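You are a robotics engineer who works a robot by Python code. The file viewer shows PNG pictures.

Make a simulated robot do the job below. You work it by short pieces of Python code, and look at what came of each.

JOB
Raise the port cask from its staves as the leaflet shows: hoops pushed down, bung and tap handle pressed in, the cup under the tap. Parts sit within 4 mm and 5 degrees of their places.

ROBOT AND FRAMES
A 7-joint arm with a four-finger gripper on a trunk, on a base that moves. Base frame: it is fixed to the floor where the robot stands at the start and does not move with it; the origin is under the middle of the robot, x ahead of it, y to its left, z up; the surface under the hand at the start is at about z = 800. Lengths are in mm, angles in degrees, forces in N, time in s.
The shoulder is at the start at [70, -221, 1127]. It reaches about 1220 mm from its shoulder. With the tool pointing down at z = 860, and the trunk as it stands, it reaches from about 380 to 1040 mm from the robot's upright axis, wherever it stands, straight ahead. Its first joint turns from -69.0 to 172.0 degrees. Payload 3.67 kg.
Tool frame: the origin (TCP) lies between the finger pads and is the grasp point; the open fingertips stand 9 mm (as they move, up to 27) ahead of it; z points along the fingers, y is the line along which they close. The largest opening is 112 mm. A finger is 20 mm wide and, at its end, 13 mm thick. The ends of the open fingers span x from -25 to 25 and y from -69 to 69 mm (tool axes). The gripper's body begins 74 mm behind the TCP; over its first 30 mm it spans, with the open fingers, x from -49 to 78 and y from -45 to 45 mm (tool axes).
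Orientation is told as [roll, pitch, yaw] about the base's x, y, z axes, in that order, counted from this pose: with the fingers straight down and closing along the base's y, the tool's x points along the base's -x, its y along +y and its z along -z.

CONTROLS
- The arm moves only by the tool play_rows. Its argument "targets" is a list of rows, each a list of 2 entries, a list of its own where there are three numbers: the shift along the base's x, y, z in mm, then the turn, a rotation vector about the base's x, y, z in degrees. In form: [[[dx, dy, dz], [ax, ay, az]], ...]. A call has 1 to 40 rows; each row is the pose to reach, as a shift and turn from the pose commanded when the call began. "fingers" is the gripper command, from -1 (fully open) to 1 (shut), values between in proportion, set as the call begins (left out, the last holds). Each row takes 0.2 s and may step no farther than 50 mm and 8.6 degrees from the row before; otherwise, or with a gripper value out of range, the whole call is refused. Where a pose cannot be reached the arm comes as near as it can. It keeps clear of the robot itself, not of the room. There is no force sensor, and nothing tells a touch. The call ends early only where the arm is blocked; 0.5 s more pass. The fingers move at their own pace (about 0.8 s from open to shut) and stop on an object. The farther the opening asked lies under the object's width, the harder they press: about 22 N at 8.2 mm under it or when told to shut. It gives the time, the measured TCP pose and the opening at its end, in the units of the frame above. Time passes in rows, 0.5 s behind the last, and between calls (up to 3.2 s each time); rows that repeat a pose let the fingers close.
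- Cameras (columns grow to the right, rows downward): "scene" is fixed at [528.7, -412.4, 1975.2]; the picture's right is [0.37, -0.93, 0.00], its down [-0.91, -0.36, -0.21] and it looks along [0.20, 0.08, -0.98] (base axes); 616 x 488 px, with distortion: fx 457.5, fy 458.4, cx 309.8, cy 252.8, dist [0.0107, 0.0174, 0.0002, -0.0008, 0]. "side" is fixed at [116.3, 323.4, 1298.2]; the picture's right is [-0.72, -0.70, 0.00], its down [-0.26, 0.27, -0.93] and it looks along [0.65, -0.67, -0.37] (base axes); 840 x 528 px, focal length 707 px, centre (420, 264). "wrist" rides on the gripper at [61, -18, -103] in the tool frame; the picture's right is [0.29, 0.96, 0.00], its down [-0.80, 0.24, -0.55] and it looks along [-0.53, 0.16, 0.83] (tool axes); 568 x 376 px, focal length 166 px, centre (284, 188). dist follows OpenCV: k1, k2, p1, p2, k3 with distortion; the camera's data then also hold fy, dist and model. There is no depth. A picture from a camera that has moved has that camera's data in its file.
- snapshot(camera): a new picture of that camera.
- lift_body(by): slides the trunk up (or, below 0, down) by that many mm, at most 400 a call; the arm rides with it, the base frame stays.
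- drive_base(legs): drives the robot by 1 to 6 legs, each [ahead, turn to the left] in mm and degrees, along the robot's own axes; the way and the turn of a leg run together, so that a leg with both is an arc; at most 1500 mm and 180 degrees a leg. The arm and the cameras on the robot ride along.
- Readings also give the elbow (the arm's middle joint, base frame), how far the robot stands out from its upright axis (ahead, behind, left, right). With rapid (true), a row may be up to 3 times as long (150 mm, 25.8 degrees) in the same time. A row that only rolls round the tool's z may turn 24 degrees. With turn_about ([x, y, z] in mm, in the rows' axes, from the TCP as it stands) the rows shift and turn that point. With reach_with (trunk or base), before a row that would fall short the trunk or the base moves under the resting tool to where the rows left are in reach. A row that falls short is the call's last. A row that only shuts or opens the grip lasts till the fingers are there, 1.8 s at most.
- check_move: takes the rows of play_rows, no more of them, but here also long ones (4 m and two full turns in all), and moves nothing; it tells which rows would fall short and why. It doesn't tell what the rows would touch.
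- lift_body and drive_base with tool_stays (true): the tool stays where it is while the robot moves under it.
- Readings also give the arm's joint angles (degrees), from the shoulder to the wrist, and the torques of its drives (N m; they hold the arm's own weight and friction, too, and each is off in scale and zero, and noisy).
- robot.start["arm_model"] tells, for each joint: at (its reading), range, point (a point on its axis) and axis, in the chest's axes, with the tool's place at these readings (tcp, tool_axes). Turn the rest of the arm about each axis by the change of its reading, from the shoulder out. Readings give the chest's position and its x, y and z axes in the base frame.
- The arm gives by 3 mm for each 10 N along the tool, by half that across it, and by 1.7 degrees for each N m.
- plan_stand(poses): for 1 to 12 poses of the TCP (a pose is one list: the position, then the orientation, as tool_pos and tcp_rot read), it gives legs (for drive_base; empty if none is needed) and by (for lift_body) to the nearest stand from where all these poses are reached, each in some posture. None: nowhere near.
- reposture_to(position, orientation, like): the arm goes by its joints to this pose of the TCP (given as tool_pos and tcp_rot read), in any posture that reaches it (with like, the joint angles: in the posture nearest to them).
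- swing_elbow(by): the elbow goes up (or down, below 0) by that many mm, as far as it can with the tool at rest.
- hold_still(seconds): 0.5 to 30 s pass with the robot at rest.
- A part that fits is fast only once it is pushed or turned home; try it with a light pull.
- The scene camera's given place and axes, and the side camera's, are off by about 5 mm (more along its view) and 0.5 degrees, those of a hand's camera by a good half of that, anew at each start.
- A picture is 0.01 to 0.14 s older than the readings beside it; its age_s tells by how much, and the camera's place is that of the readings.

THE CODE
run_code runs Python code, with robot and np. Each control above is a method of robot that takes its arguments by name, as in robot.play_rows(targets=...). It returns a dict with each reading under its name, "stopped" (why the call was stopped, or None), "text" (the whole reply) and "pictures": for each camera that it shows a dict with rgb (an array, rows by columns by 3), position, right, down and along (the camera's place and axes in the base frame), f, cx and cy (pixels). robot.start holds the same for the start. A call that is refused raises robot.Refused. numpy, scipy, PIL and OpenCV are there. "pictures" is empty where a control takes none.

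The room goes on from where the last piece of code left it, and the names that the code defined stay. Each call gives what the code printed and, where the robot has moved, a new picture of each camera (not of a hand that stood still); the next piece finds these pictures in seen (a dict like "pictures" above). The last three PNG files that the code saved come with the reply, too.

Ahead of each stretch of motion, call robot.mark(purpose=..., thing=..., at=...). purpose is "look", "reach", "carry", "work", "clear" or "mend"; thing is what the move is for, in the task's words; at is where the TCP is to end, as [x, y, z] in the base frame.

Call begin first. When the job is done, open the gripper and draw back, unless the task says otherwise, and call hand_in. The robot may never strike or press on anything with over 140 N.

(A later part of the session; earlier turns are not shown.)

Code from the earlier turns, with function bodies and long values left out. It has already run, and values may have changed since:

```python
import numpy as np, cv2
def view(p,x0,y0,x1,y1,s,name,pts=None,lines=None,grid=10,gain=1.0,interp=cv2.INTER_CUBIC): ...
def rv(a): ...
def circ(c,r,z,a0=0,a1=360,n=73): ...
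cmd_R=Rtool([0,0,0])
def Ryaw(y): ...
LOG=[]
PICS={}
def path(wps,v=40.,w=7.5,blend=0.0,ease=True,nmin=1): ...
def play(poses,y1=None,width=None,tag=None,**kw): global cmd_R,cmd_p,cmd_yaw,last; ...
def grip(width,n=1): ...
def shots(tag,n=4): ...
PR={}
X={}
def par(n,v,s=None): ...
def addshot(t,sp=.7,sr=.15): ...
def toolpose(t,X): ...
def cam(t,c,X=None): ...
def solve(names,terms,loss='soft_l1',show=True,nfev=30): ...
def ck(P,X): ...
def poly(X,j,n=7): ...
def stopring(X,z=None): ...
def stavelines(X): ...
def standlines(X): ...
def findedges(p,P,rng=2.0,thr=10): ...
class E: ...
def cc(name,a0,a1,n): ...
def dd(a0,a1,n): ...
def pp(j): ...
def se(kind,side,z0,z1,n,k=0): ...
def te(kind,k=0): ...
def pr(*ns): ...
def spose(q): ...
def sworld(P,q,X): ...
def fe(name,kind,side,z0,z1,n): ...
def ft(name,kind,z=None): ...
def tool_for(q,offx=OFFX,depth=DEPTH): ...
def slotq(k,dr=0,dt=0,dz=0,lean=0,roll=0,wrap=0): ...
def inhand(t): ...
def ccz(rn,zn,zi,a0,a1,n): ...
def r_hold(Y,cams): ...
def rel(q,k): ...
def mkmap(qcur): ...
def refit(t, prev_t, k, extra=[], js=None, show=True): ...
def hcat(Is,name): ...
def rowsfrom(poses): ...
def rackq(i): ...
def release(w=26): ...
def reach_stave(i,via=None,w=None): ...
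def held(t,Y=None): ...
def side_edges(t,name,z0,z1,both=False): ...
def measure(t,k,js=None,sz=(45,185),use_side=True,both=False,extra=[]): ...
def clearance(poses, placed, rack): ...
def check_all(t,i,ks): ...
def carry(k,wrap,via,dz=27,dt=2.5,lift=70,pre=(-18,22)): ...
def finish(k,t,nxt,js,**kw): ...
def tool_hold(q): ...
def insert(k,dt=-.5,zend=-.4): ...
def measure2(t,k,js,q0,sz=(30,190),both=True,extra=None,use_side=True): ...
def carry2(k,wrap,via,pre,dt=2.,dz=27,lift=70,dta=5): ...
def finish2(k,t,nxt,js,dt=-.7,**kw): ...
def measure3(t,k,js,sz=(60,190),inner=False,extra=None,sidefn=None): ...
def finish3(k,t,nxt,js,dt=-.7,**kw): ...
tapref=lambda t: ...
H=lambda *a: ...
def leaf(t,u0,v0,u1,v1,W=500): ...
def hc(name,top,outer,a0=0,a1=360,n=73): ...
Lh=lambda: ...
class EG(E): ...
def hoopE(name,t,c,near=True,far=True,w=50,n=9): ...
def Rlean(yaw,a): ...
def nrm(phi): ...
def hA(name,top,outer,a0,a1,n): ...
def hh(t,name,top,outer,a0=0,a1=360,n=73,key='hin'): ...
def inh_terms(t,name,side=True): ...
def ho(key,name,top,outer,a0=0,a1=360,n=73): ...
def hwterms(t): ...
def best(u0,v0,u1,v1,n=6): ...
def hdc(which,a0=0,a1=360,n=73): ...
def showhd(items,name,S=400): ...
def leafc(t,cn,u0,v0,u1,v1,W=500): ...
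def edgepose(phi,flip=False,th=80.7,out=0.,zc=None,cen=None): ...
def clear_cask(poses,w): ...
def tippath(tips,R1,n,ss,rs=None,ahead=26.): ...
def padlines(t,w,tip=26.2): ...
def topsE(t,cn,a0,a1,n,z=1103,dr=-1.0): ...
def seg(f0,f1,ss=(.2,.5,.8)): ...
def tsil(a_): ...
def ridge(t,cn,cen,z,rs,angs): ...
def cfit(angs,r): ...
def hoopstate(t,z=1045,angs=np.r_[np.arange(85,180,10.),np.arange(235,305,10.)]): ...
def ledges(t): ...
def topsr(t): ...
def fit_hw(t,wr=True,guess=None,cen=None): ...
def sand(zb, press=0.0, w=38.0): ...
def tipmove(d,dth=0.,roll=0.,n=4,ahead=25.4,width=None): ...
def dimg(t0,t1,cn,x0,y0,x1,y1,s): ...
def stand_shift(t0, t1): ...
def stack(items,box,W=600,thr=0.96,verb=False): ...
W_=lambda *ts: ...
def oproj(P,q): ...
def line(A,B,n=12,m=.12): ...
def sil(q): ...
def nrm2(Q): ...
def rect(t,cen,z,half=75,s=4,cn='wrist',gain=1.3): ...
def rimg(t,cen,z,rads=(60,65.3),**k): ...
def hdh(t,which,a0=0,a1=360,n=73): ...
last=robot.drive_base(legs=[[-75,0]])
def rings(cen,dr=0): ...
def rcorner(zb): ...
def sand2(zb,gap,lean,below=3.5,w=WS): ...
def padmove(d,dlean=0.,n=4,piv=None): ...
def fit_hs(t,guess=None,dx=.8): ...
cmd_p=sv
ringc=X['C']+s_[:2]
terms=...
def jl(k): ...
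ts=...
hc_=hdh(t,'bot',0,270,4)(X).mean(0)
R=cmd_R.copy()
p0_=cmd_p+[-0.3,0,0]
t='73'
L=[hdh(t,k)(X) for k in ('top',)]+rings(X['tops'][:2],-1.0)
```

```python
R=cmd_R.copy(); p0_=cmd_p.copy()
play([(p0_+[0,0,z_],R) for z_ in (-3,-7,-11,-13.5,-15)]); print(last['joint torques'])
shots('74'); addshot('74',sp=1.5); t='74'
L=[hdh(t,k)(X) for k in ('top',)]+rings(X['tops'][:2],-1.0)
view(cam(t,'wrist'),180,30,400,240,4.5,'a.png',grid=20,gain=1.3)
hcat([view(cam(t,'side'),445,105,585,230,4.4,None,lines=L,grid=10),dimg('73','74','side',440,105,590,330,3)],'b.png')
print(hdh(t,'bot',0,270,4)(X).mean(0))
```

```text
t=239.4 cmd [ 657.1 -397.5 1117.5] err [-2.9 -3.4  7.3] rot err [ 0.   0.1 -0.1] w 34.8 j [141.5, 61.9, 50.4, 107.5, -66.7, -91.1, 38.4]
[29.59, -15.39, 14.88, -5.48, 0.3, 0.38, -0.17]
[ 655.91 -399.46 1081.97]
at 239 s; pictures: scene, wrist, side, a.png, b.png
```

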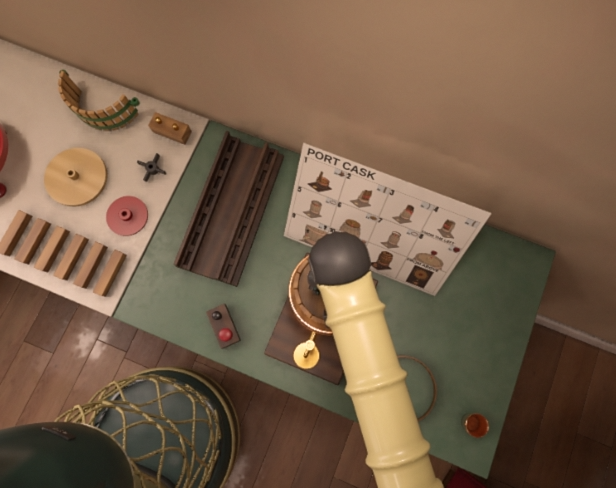

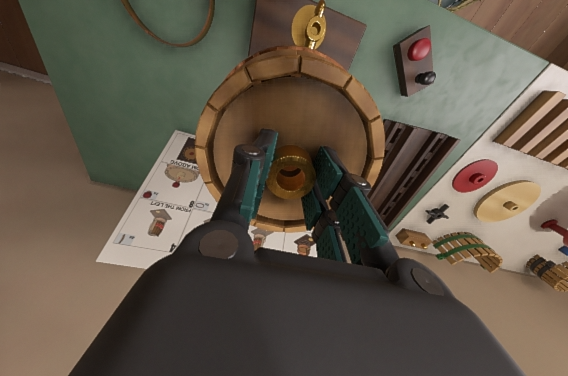

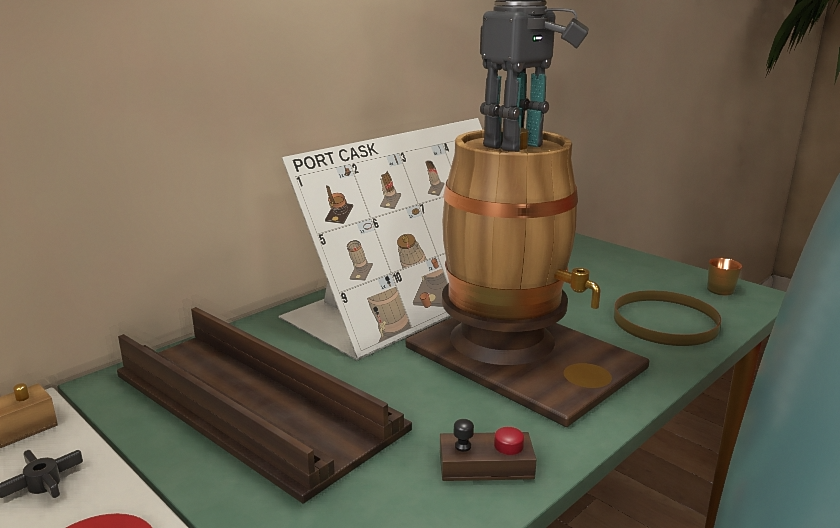

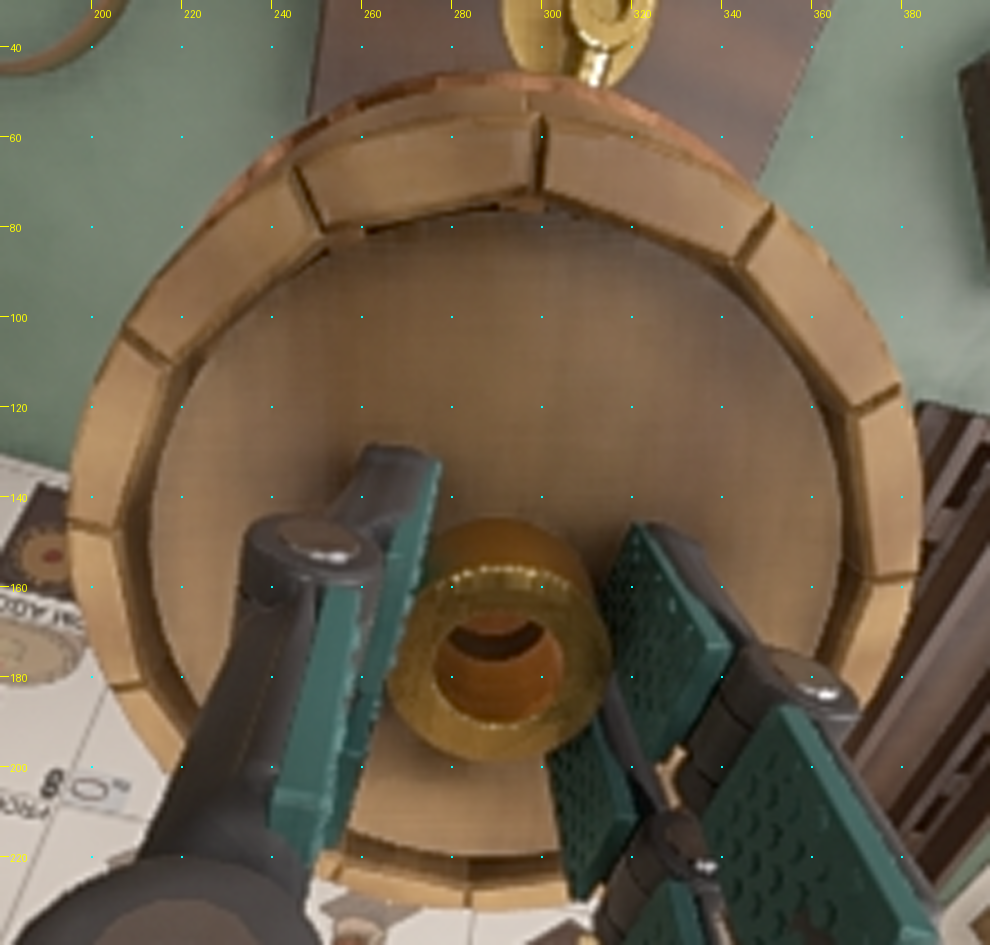

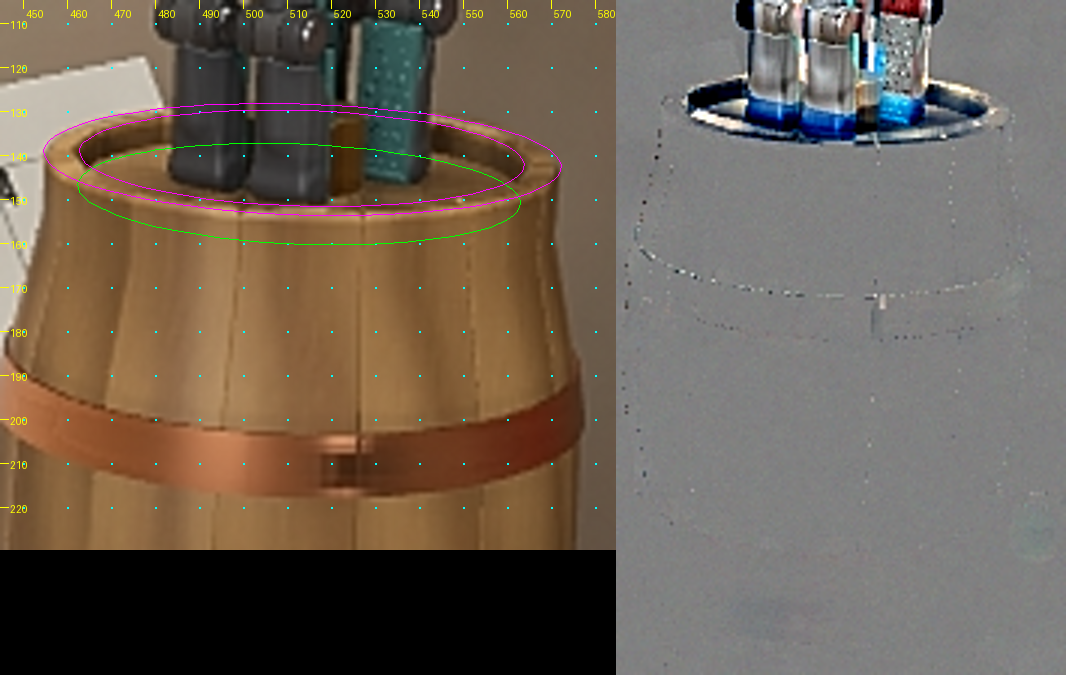

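```python
OFF=np.array([1.3,3.0,-1.8])
def pushpose(phi,r,z,lean,cen,yaw=-0.6,tip=23.3):
    n_=nrm(phi); Ry=Ryaw(yaw); sg=np.sign(Ry[:,0]@n_)      # +1: tool x points outward
    R=Ry@rv([0,-sg*lean,0]); corner=np.array([-sg*25,0,tip])
    return np.array([*cen,z])+n_*r-R@corner+OFF,R
hcen=np.array([656.3,-400.7])
robot.mark(purpose='clear',thing='top head',at=[657.,-398.,1150.])
R=cmd_R.copy(); p0_=cmd_p.copy()
play([(p0_+[0,0,2.5],R),(p0_+[0,0,4],R),(p0_+[0,0,14],R),(p0_+[0,0,34],R)],width=50)
shots('75'); addshot('75')
pA,RA=pushpose(-0.6,83.0,1044.2,10,hcen); print(pA)
poses,y1=path([(np.r_[pA[:2]+[-30,0],1158],(-0.6,Ryaw(-0.6)@rv([0,7,0]))),(pA+[3,0,58],(-0.6,RA)),(pA+[0.5,0,12],(-0.6,RA))],v=36,blend=0.6)
poses+=[(pA+[0,0,z_],RA) for z_ in (4,-1,-5,-8.5)]
print(clear_cask(poses,4)); print(robot.check_move(targets=rowsfrom(poses))['text']); print(np.array([p for p,_ in poses]).round(0))
```

```text
t=240.7 cmd [ 657.1 -397.5 1151.5] err [-2.4 -3.   0.9] rot err [ 0.1  0.1 -0.1] w 49.6 j [142.5, 61.3, 51.9, 105.9, -65.4, -93.5, 38.0]
[ 769.26 -398.87 1061.  ]
[23. 24. 27. 21.  4.  9.  3.  1.  0.  0.  0.  0.]
every row is in reach
[[ 672. -398. 1153.]
 [ 698. -398. 1155.]
 [ 725. -399. 1157.]
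 [ 747. -399. 1148.]
 [ 764. -399. 1128.]
 [ 771. -399. 1105.]
 [ 770. -399. 1084.]
 [ 770. -399. 1073.]
 [ 769. -399. 1065.]
 [ 769. -399. 1060.]
 [ 769. -399. 1056.]
 [ 769. -399. 1053.]]
at 241 s; pictures: scene, wrist, side
```

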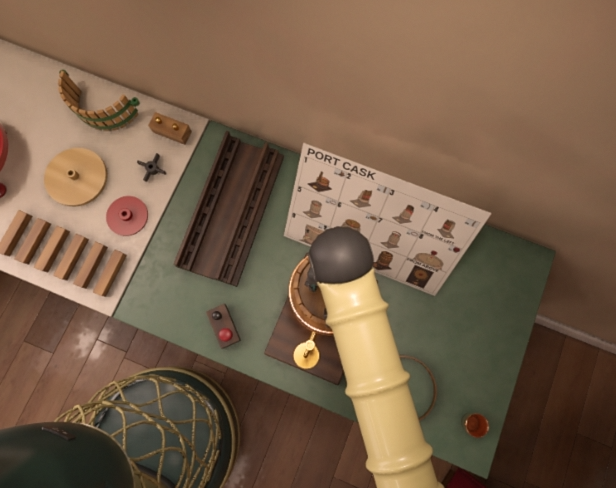

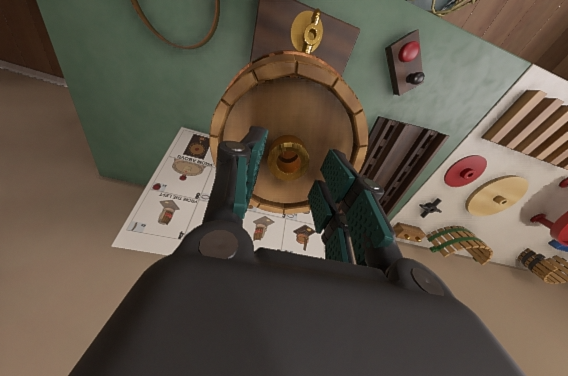

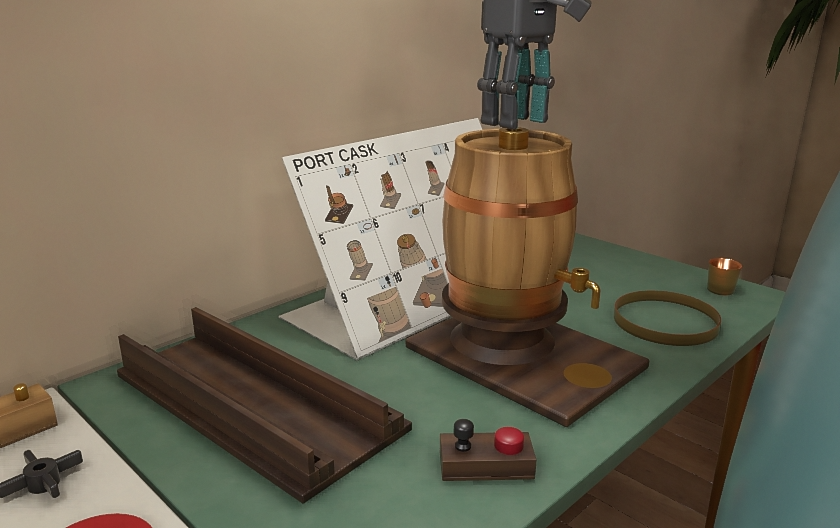

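```python
poses,y1=path([(np.r_[pA[:2]+[-12,0],1160],(-0.6,Ryaw(-0.6)@rv([0,7,0]))),(pA+[7,0,62],(-0.6,RA)),(pA+[0.5,0,10],(-0.6,RA))],v=38,blend=0.6)
poses+=[(pA+[0,0,z_],RA) for z_ in (3,-2,-5.5,-7.5)]
print(clear_cask(poses,4))
robot.mark(purpose='work',thing='wide hoop',at=[float(v) for v in pA])
play(poses,y1,width=4); print(last['joint torques'])
shots('76'); addshot('76')
I1=fit_hs('76',guess=[1028,0,0.5],dx=-1)
hcat([view(cam('76','side'),410,110,600,260,3.4,None,grid=20),dimg('75','76','side',410,105,610,340,3)],'a.png')
view(cam('76','wrist'),200,60,400,230,5,'b.png',grid=20,gain=1.4)
```

```text
[23. 25. 28. 30. 12. 12.  4.  0.  0.  0.  0.  0.]
t=243.8 cmd [ 769.3 -398.9 1053.5] err [-0.6 -1.5 11.7] rot err [0.2  0.7  0.06] w 0.0 j [127.6, 48.8, 50.2, 86.6, -60.4, -91.9, 27.9]
[31.83, -8.73, 10.25, -4.17, 1.24, 0.86, 0.02]
76 hw [ 656.47 -400.27 1026.56    0.41    1.47] z at 0,45,.. [1024.4 1025.4 1027.2 1028.6 1028.8 1027.7 1025.9 1024.6]
at 244 s; pictures: scene, wrist, side, a.png, b.png
```

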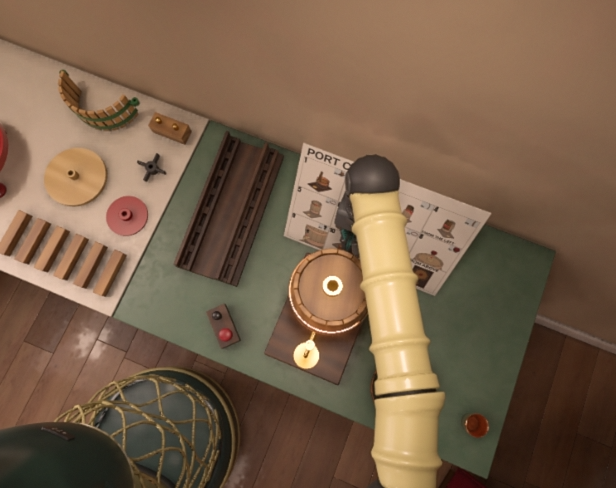

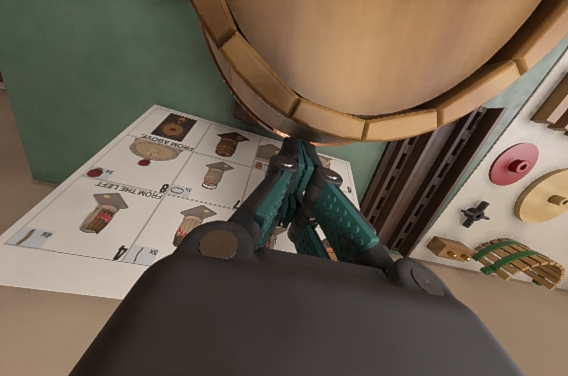

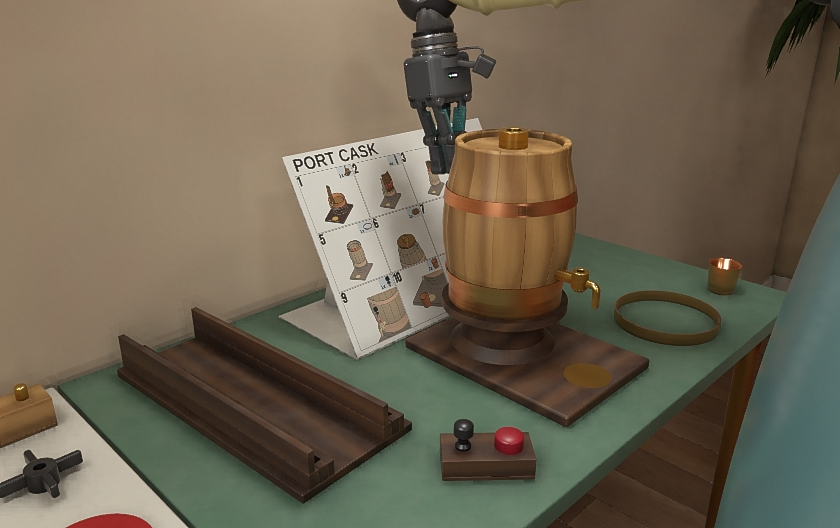

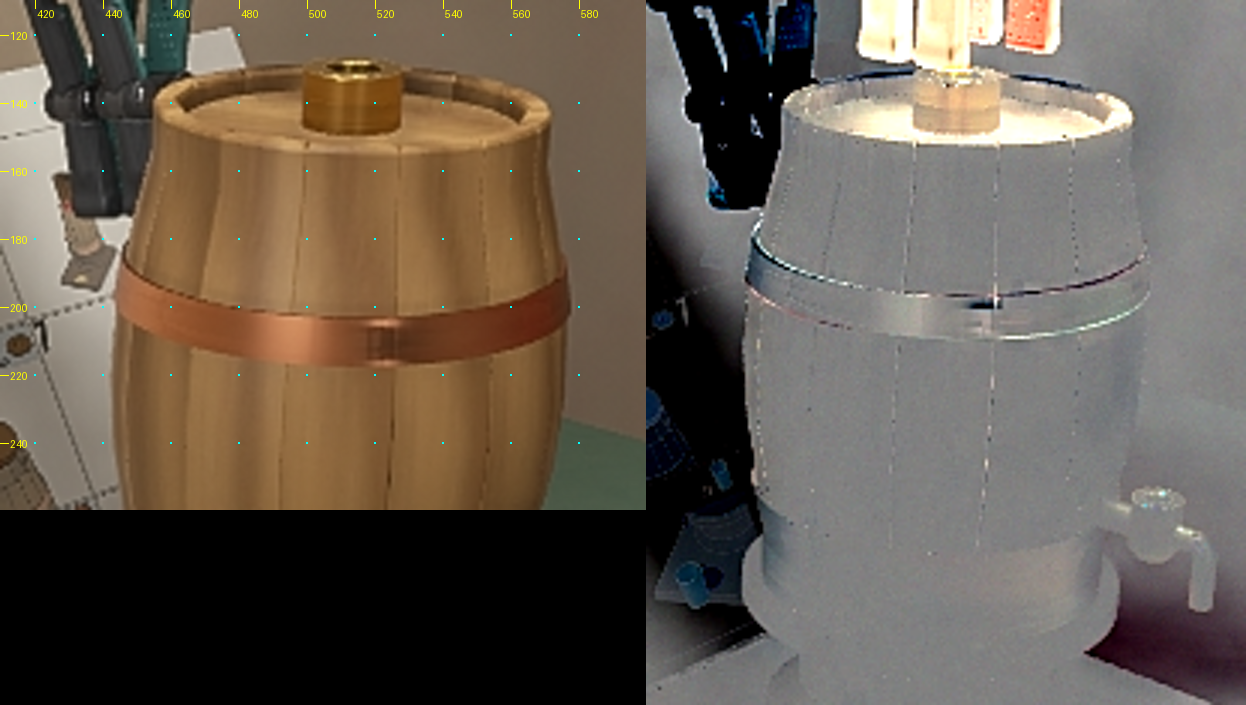

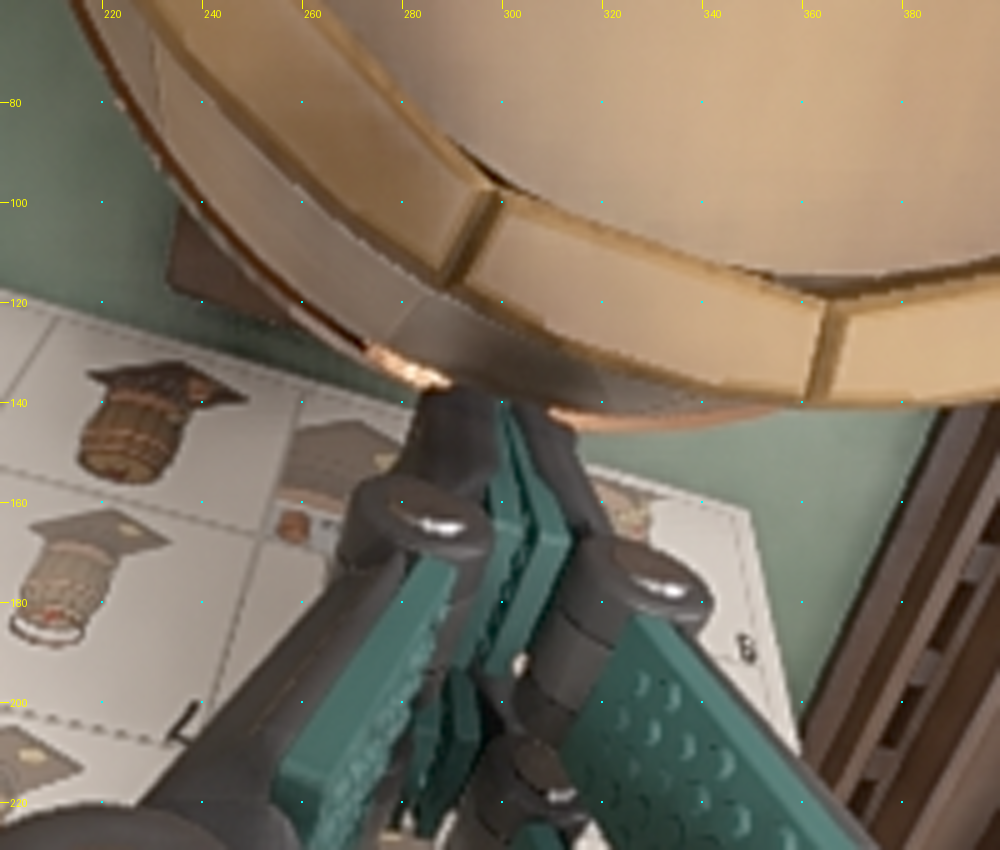

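```python
t='76'; tp,tR=toolpose(t,X); print(tp,last['tool_pos'],PICS[t]['wrist']['position']-tR@np.array([61,-18,-103.]))
X['T76'][:3]=[0,0,3.5]; PR['T76']=(X['T76'].copy(),np.array([1.5,1.5,2,.3,.3,.3]))
L=padlines(t,0,23.3)+[ho('hw','hb',1,1)(X),ho('hw','hb',1,0)(X),(circ(X['tops'][:2],74.9,1102),(0,200,255))]
view(cam(t,'wrist'),200,40,420,200,5,'a.png',lines=L,grid=20,gain=1.4)
view(cam(t,'side'),415,140,475,210,12,'b.png',lines=L,grid=10,gain=1.3)
```

```text
[ 768.98 -400.29 1061.39] [768.7, -400.4, 1065.2] [ 768.97 -401.59 1065.45]
at 244 s; pictures: a.png, b.png
```

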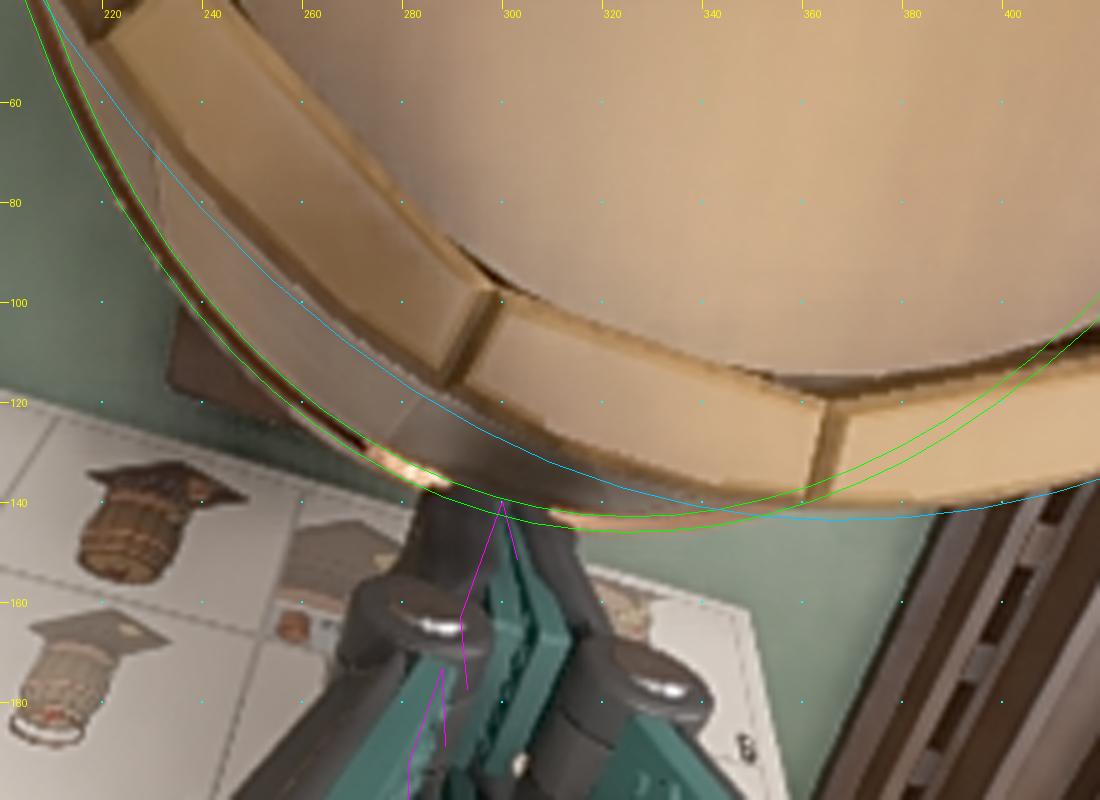

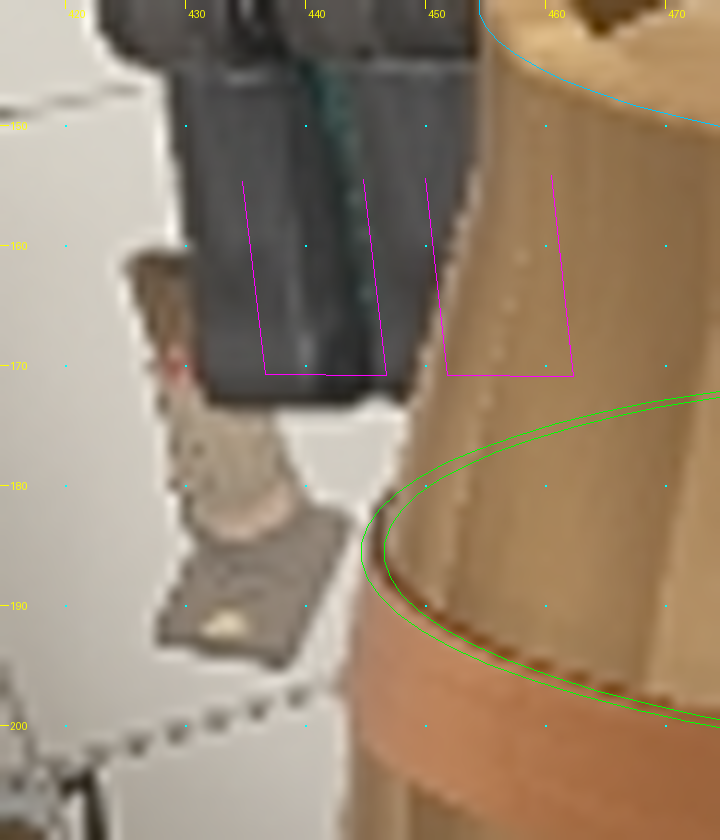

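```python
pg=np.array([*X['ht'][:2],832.6])+75.2*nrm(270)+[1.2,2.0,-1.2]
robot.mark(purpose='reach',thing='narrow hoop',at=[float(v) for v in pg])
RA=cmd_R.copy()
poses,y1=path([(cmd_p+[4,0,22],(-0.6,RA)),(cmd_p+[2,-70,70],(-0.6,Ryaw(-0.6)@rv([0,7,0]))),([715,-560,1100],0),([585,-700,980],0),(pg+[0,0,70],0),(pg+[0,0,42],0)],v=42,blend=0.6)
print(clear_cask(poses,26)); print(robot.check_move(targets=rowsfrom(poses))['text'])
assert clear_cask(poses,26)[2:].min()>14
play(poses,y1,width=26)
shots('77'); addshot('77',sp=1.2); t='77'
c=cam(t,'wrist')
L=[hc('ht',t_,o_)(X) for t_,o_ in ((1,1),(1,0),(0,0))]
view(c,220,0,568,240,3.5,'a.png',lines=L,grid=50,gain=1.3)
I1=fit_hs('77',guess=[1027.5,0,1],dx=-1); I1.save('b.png')
```

```text
[  4.   9.  17.  22.  36.  57.  74.  91. 110. 134. 154. 172. 180. 192. 200. 203.]
every row is in reach
t=248.3 cmd [ 529.  -722.1  873.4] err [-0.8 -2.4  4.1] rot err [-0.  -0.  -0.1] w 26.3 j [142.2, 100.1, 42.9, 104.2, -97.2, -96.4, 7.4]
77 hw [ 657.55 -400.57 1027.6    -0.37    0.95] z at 0,45,.. [1026.2 1026.2 1027.  1028.2 1029.  1029.  1028.2 1027. ]
at 248 s; pictures: scene, wrist, side, a.png, b.png
```

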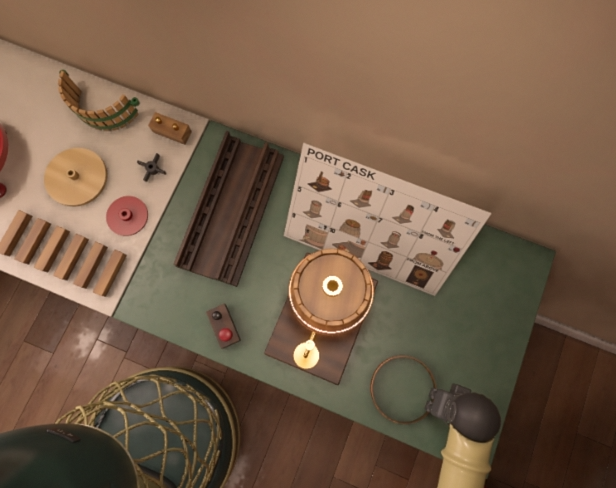

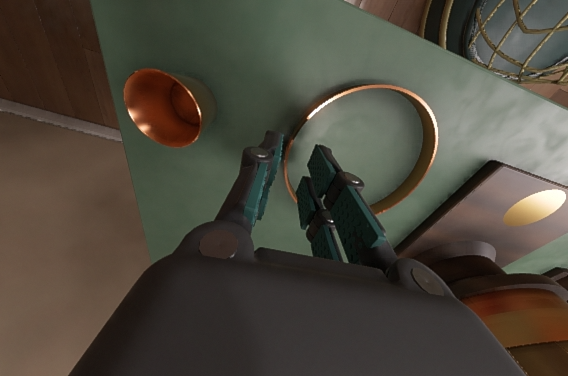

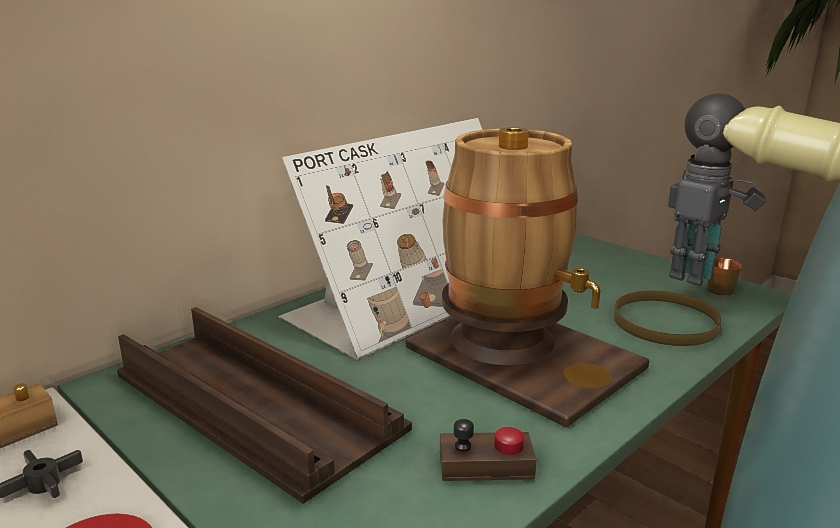

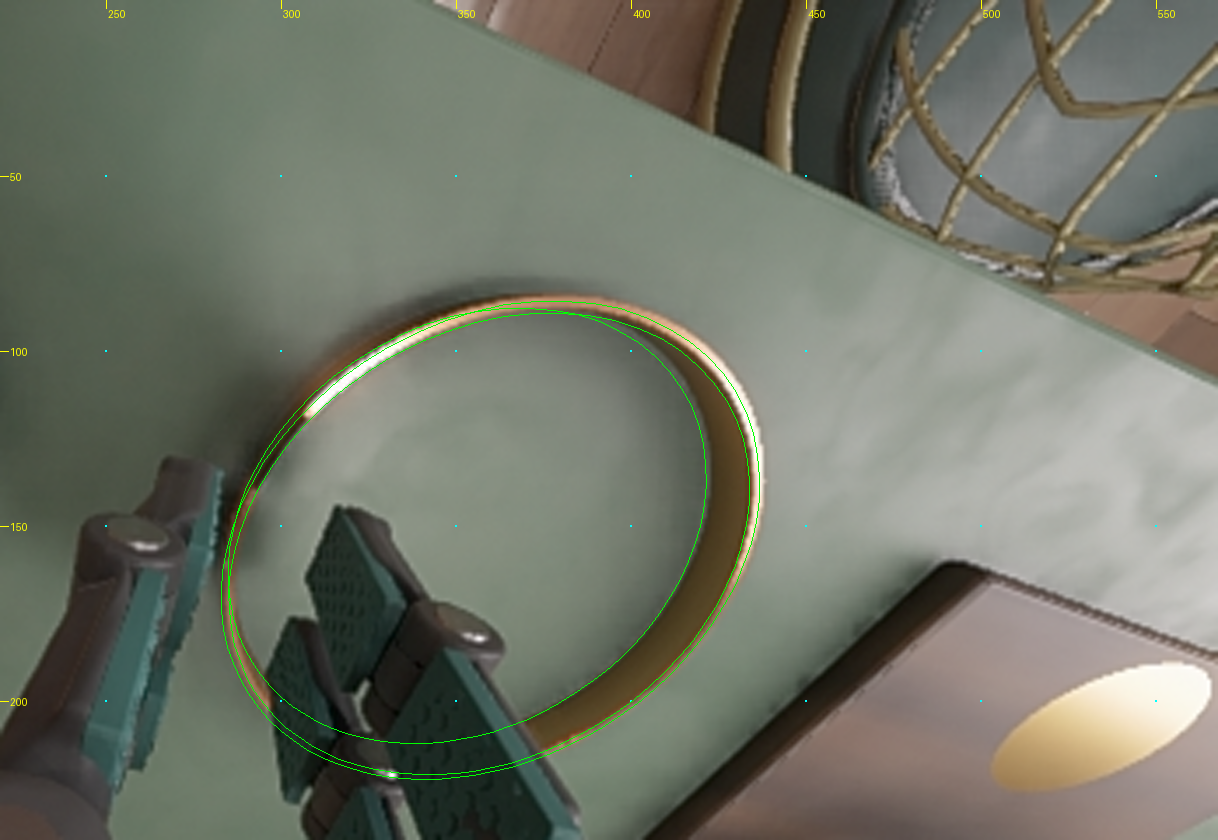

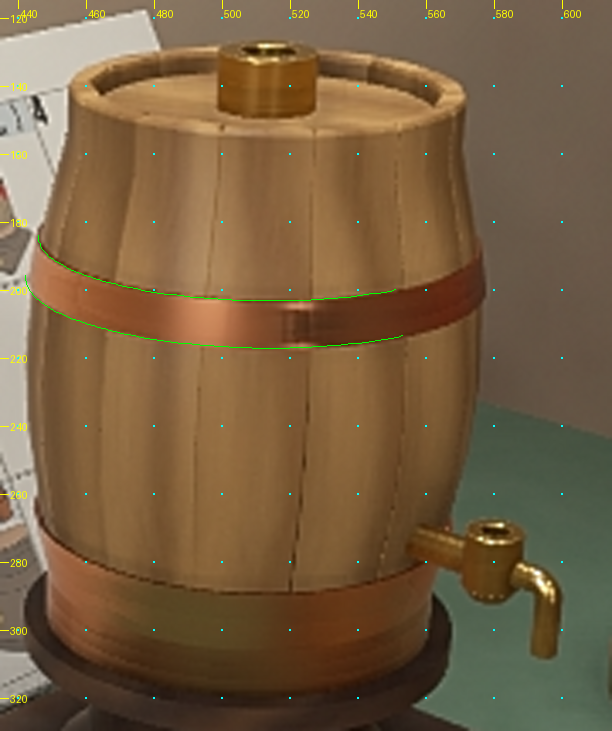

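```python
t='77'
par('T77',[0]*6,[2,2,2,.2,.2,.2])
terms=[EG(t,'wrist',hc('ht',1,1,-60,240,40),0.4,6),EG(t,'wrist',hc('ht',1,0,-60,240,40),0.4,6)]
I1=view(cam(t,'wrist'),0,0,568,376,2.2,'a.png',lines=[hc('ht',1,1)(X),hc('ht',0,0)(X)]+padlines(t,26.3),grid=40)
I2=view(cam(t,'scene'),150,150,560,488,2.4,'b.png',lines=[hc('ht',1,1)(X)]+padlines(t,26.3),grid=40)
I3=view(cam(t,'side'),380,60,840,528,2.2,'c.png',lines=[hc('ht',1,1)(X)]+padlines(t,26.3),grid=40)
print(toolpose(t,X)[0])
```

```text
[ 528.36 -724.3   876.  ]
at 248 s; pictures: a.png, b.png, c.png
```

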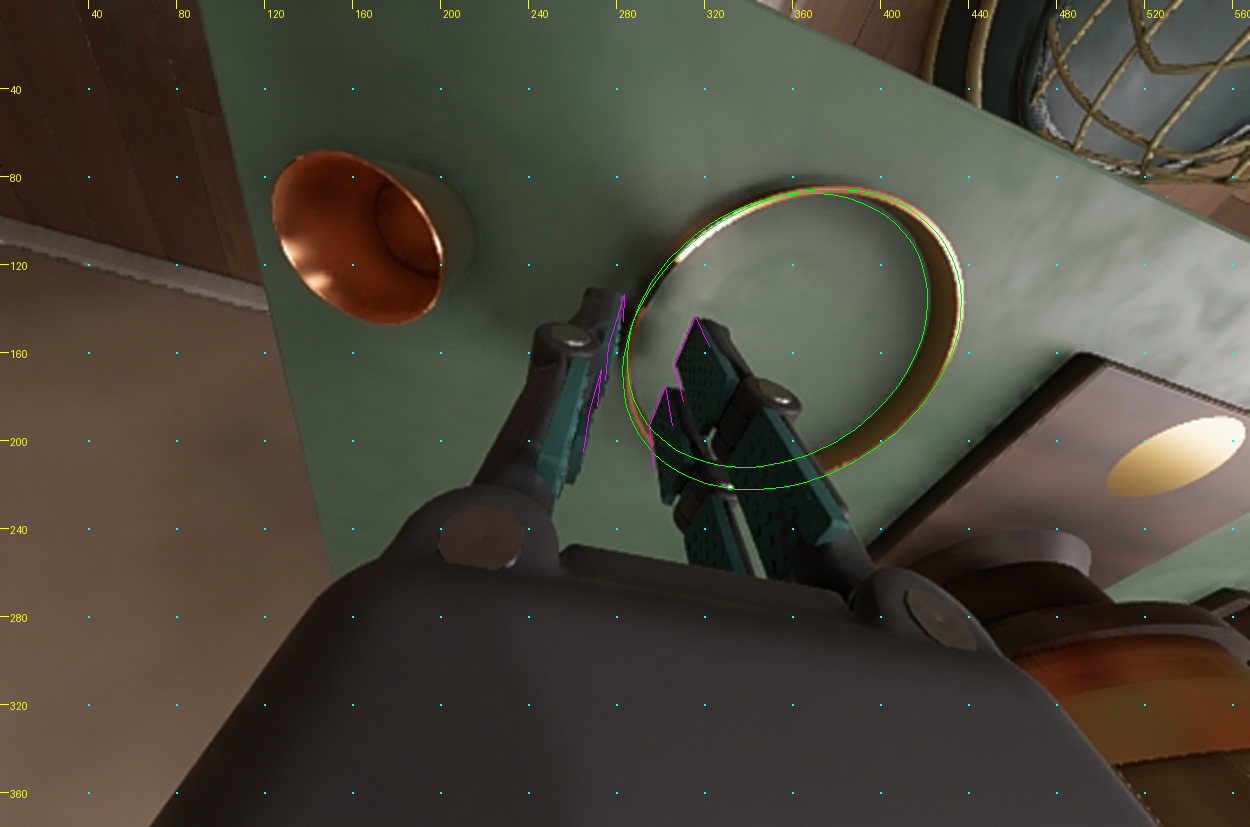

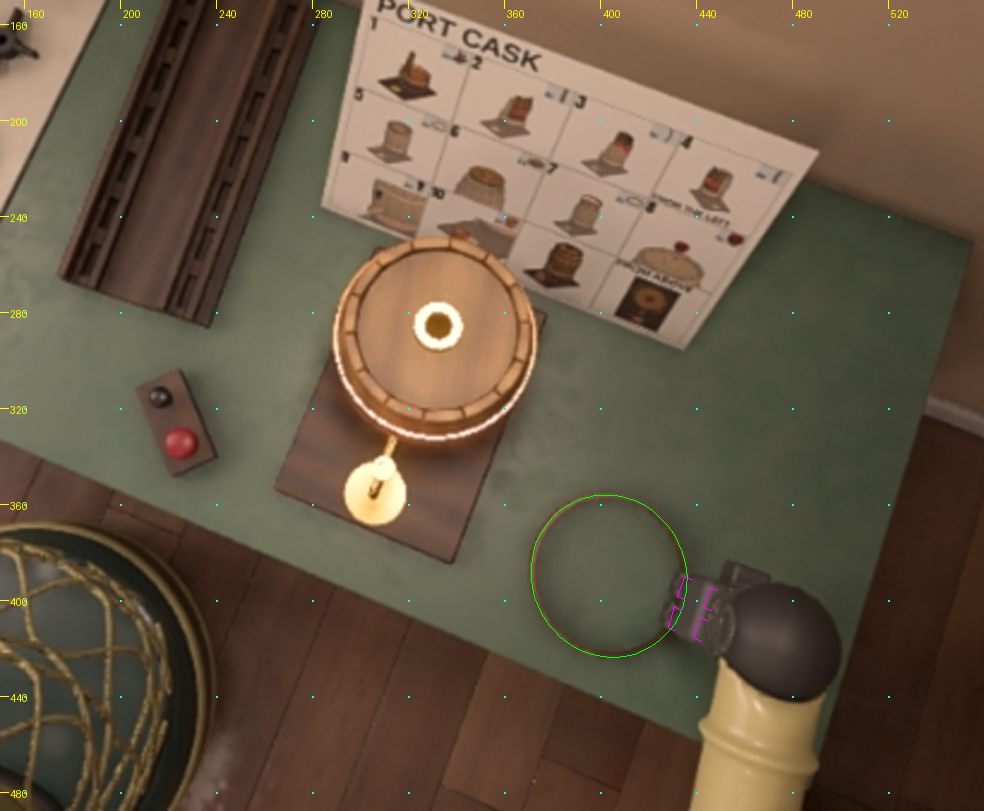

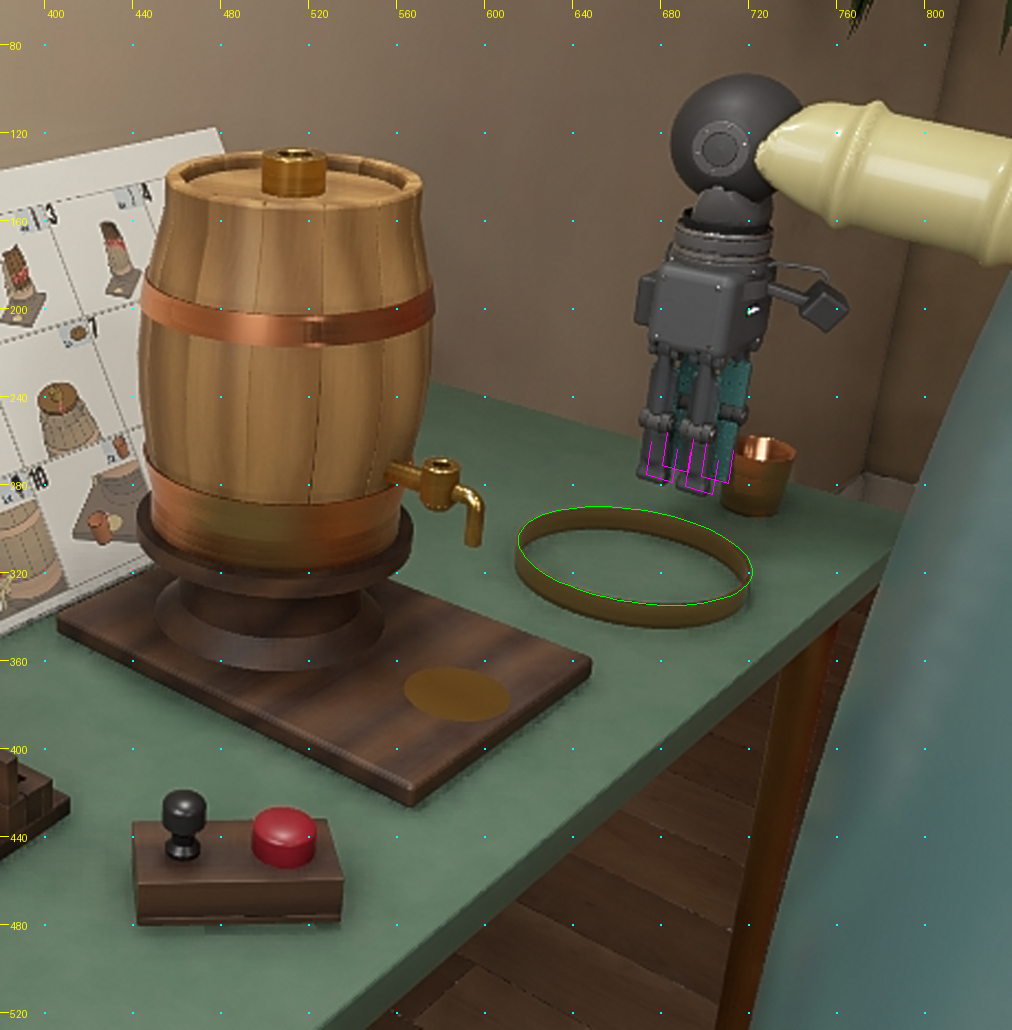

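```python
t='77'
par('T77',[0]*6,[2,2,2,.15,.15,.15])
terms=[EG(t,'wrist',hc('ht',1,1,50,290,50),0.4,6),EG(t,'wrist',hc('ht',0,0,50,170,24),0.4,6)]
for rng in (3,2,1.5):
    for t_ in terms: t_.find(rng)
    solve(['T77'],terms,show=(rng==1.5))
print(toolpose(t,X)[0], toolpose(t,X)[0]-cmd_p)
I1=view(cam(t,'wrist'),250,70,450,240,5.5,'a.png',lines=[hc('ht',1,1)(X),hc('ht',0,0)(X)]+padlines(t,26.3),grid=20)
I3=view(cam(t,'side'),600,220,760,360,6,'c.png',lines=[hc('ht',1,1)(X)]+padlines(t,26.3),grid=20)
```

```text
rms 0.5513077692649726 74
T77 [ 1.39 -0.15 -0.34  0.05 -0.09 -0.01] +- [0.26 0.18 0.42 0.13 0.11 0.15]
[ 529.75 -724.45  875.66] [ 0.77 -2.31  2.26]
at 248 s; pictures: a.png, c.png
```

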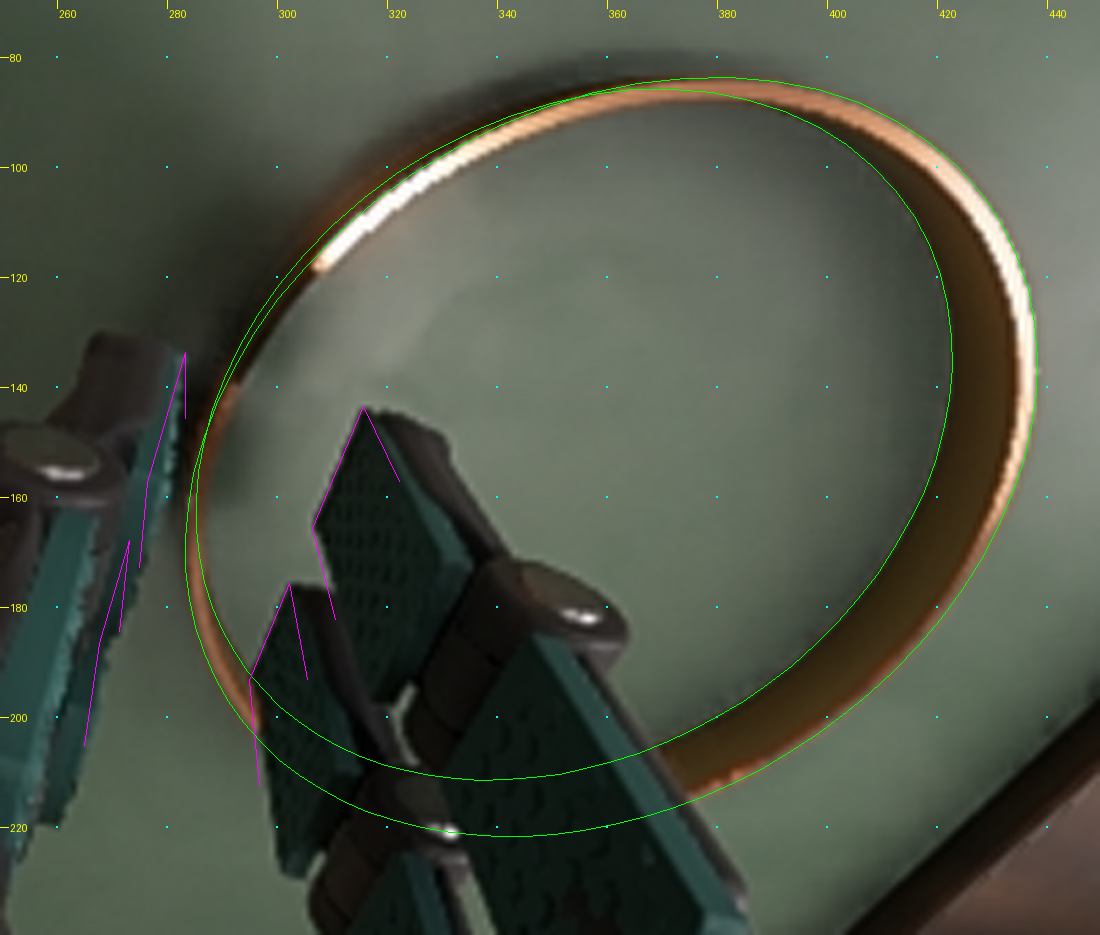

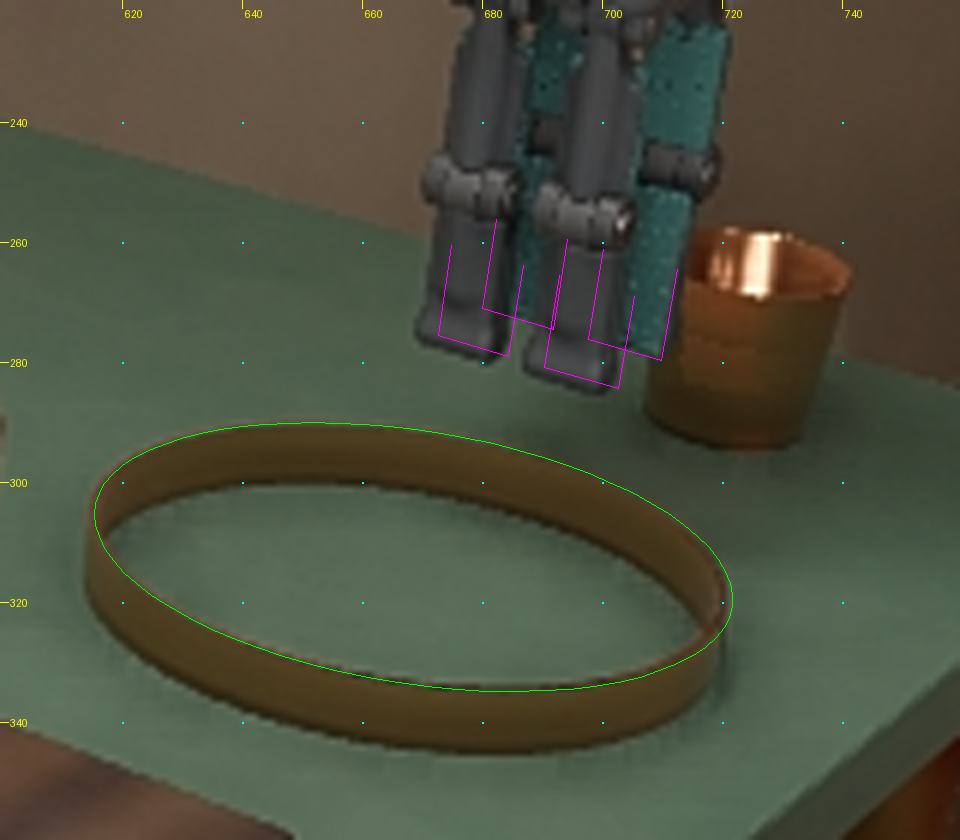

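```python
off77=toolpose('77',X)[0]-cmd_p
tgt=np.array([X['ht'][0]+0.4,X['ht'][1]-75.15,832.6])
robot.mark(purpose='reach',thing='narrow hoop',at=[float(v) for v in tgt])
ps,y1=path([(tgt-off77,0)],v=18)
play(ps,y1)
grip(0)
shots('78'); addshot('78',2,.2)
t='78'
terms=[EG(t,'wrist',hc('ht',1,1,50,200,40),0.4,6),EG(t,'wrist',hc('ht',0,0,50,170,24),0.4,6)]
for rng in (4,2,1.5):
    for t_ in terms: t_.find(rng)
    solve(['T78'],terms,show=(rng==1.5))
print(toolpose(t,X)[0], toolpose(t,X)[0]-cmd_p)
I1=view(cam(t,'wrist'),230,20,530,270,3.8,'a.png',lines=[hc('ht',1,1)(X),hc('ht',0,0)(X)]+padlines(t,6,24.3),grid=20)
I3=view(cam(t,'side'),600,220,760,360,6,'c.png',lines=[hc('ht',1,1)(X)]+padlines(t,6,24.3),grid=20)
```

```text
t=250.2 cmd [ 527.4 -721.8  830.3] err [-2.3 -3.2  2.9] rot err [ 0.1 -0.  -0.1] w 26.3 j [140.1, 100.5, 40.3, 104.1, -98.4, -91.9, 7.4]
t=251.2 cmd [ 527.4 -721.8  830.3] err [-2.4 -2.9  3.2] rot err [ 0.1 -0.  -0.1] w 6.6 j [140.0, 100.5, 40.2, 103.8, -98.3, -91.7, 7.0]
rms 1.0369633243719465 61
T78 [ 0.13 -2.51  3.45 -0.18 -0.33  0.  ] +- [0.31 0.64 0.61 0.16 0.17 0.2 ]
[ 525.85 -726.6   835.76] [-1.56 -4.82  5.41]
at 251 s; pictures: scene, wrist, side, a.png, c.png
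```

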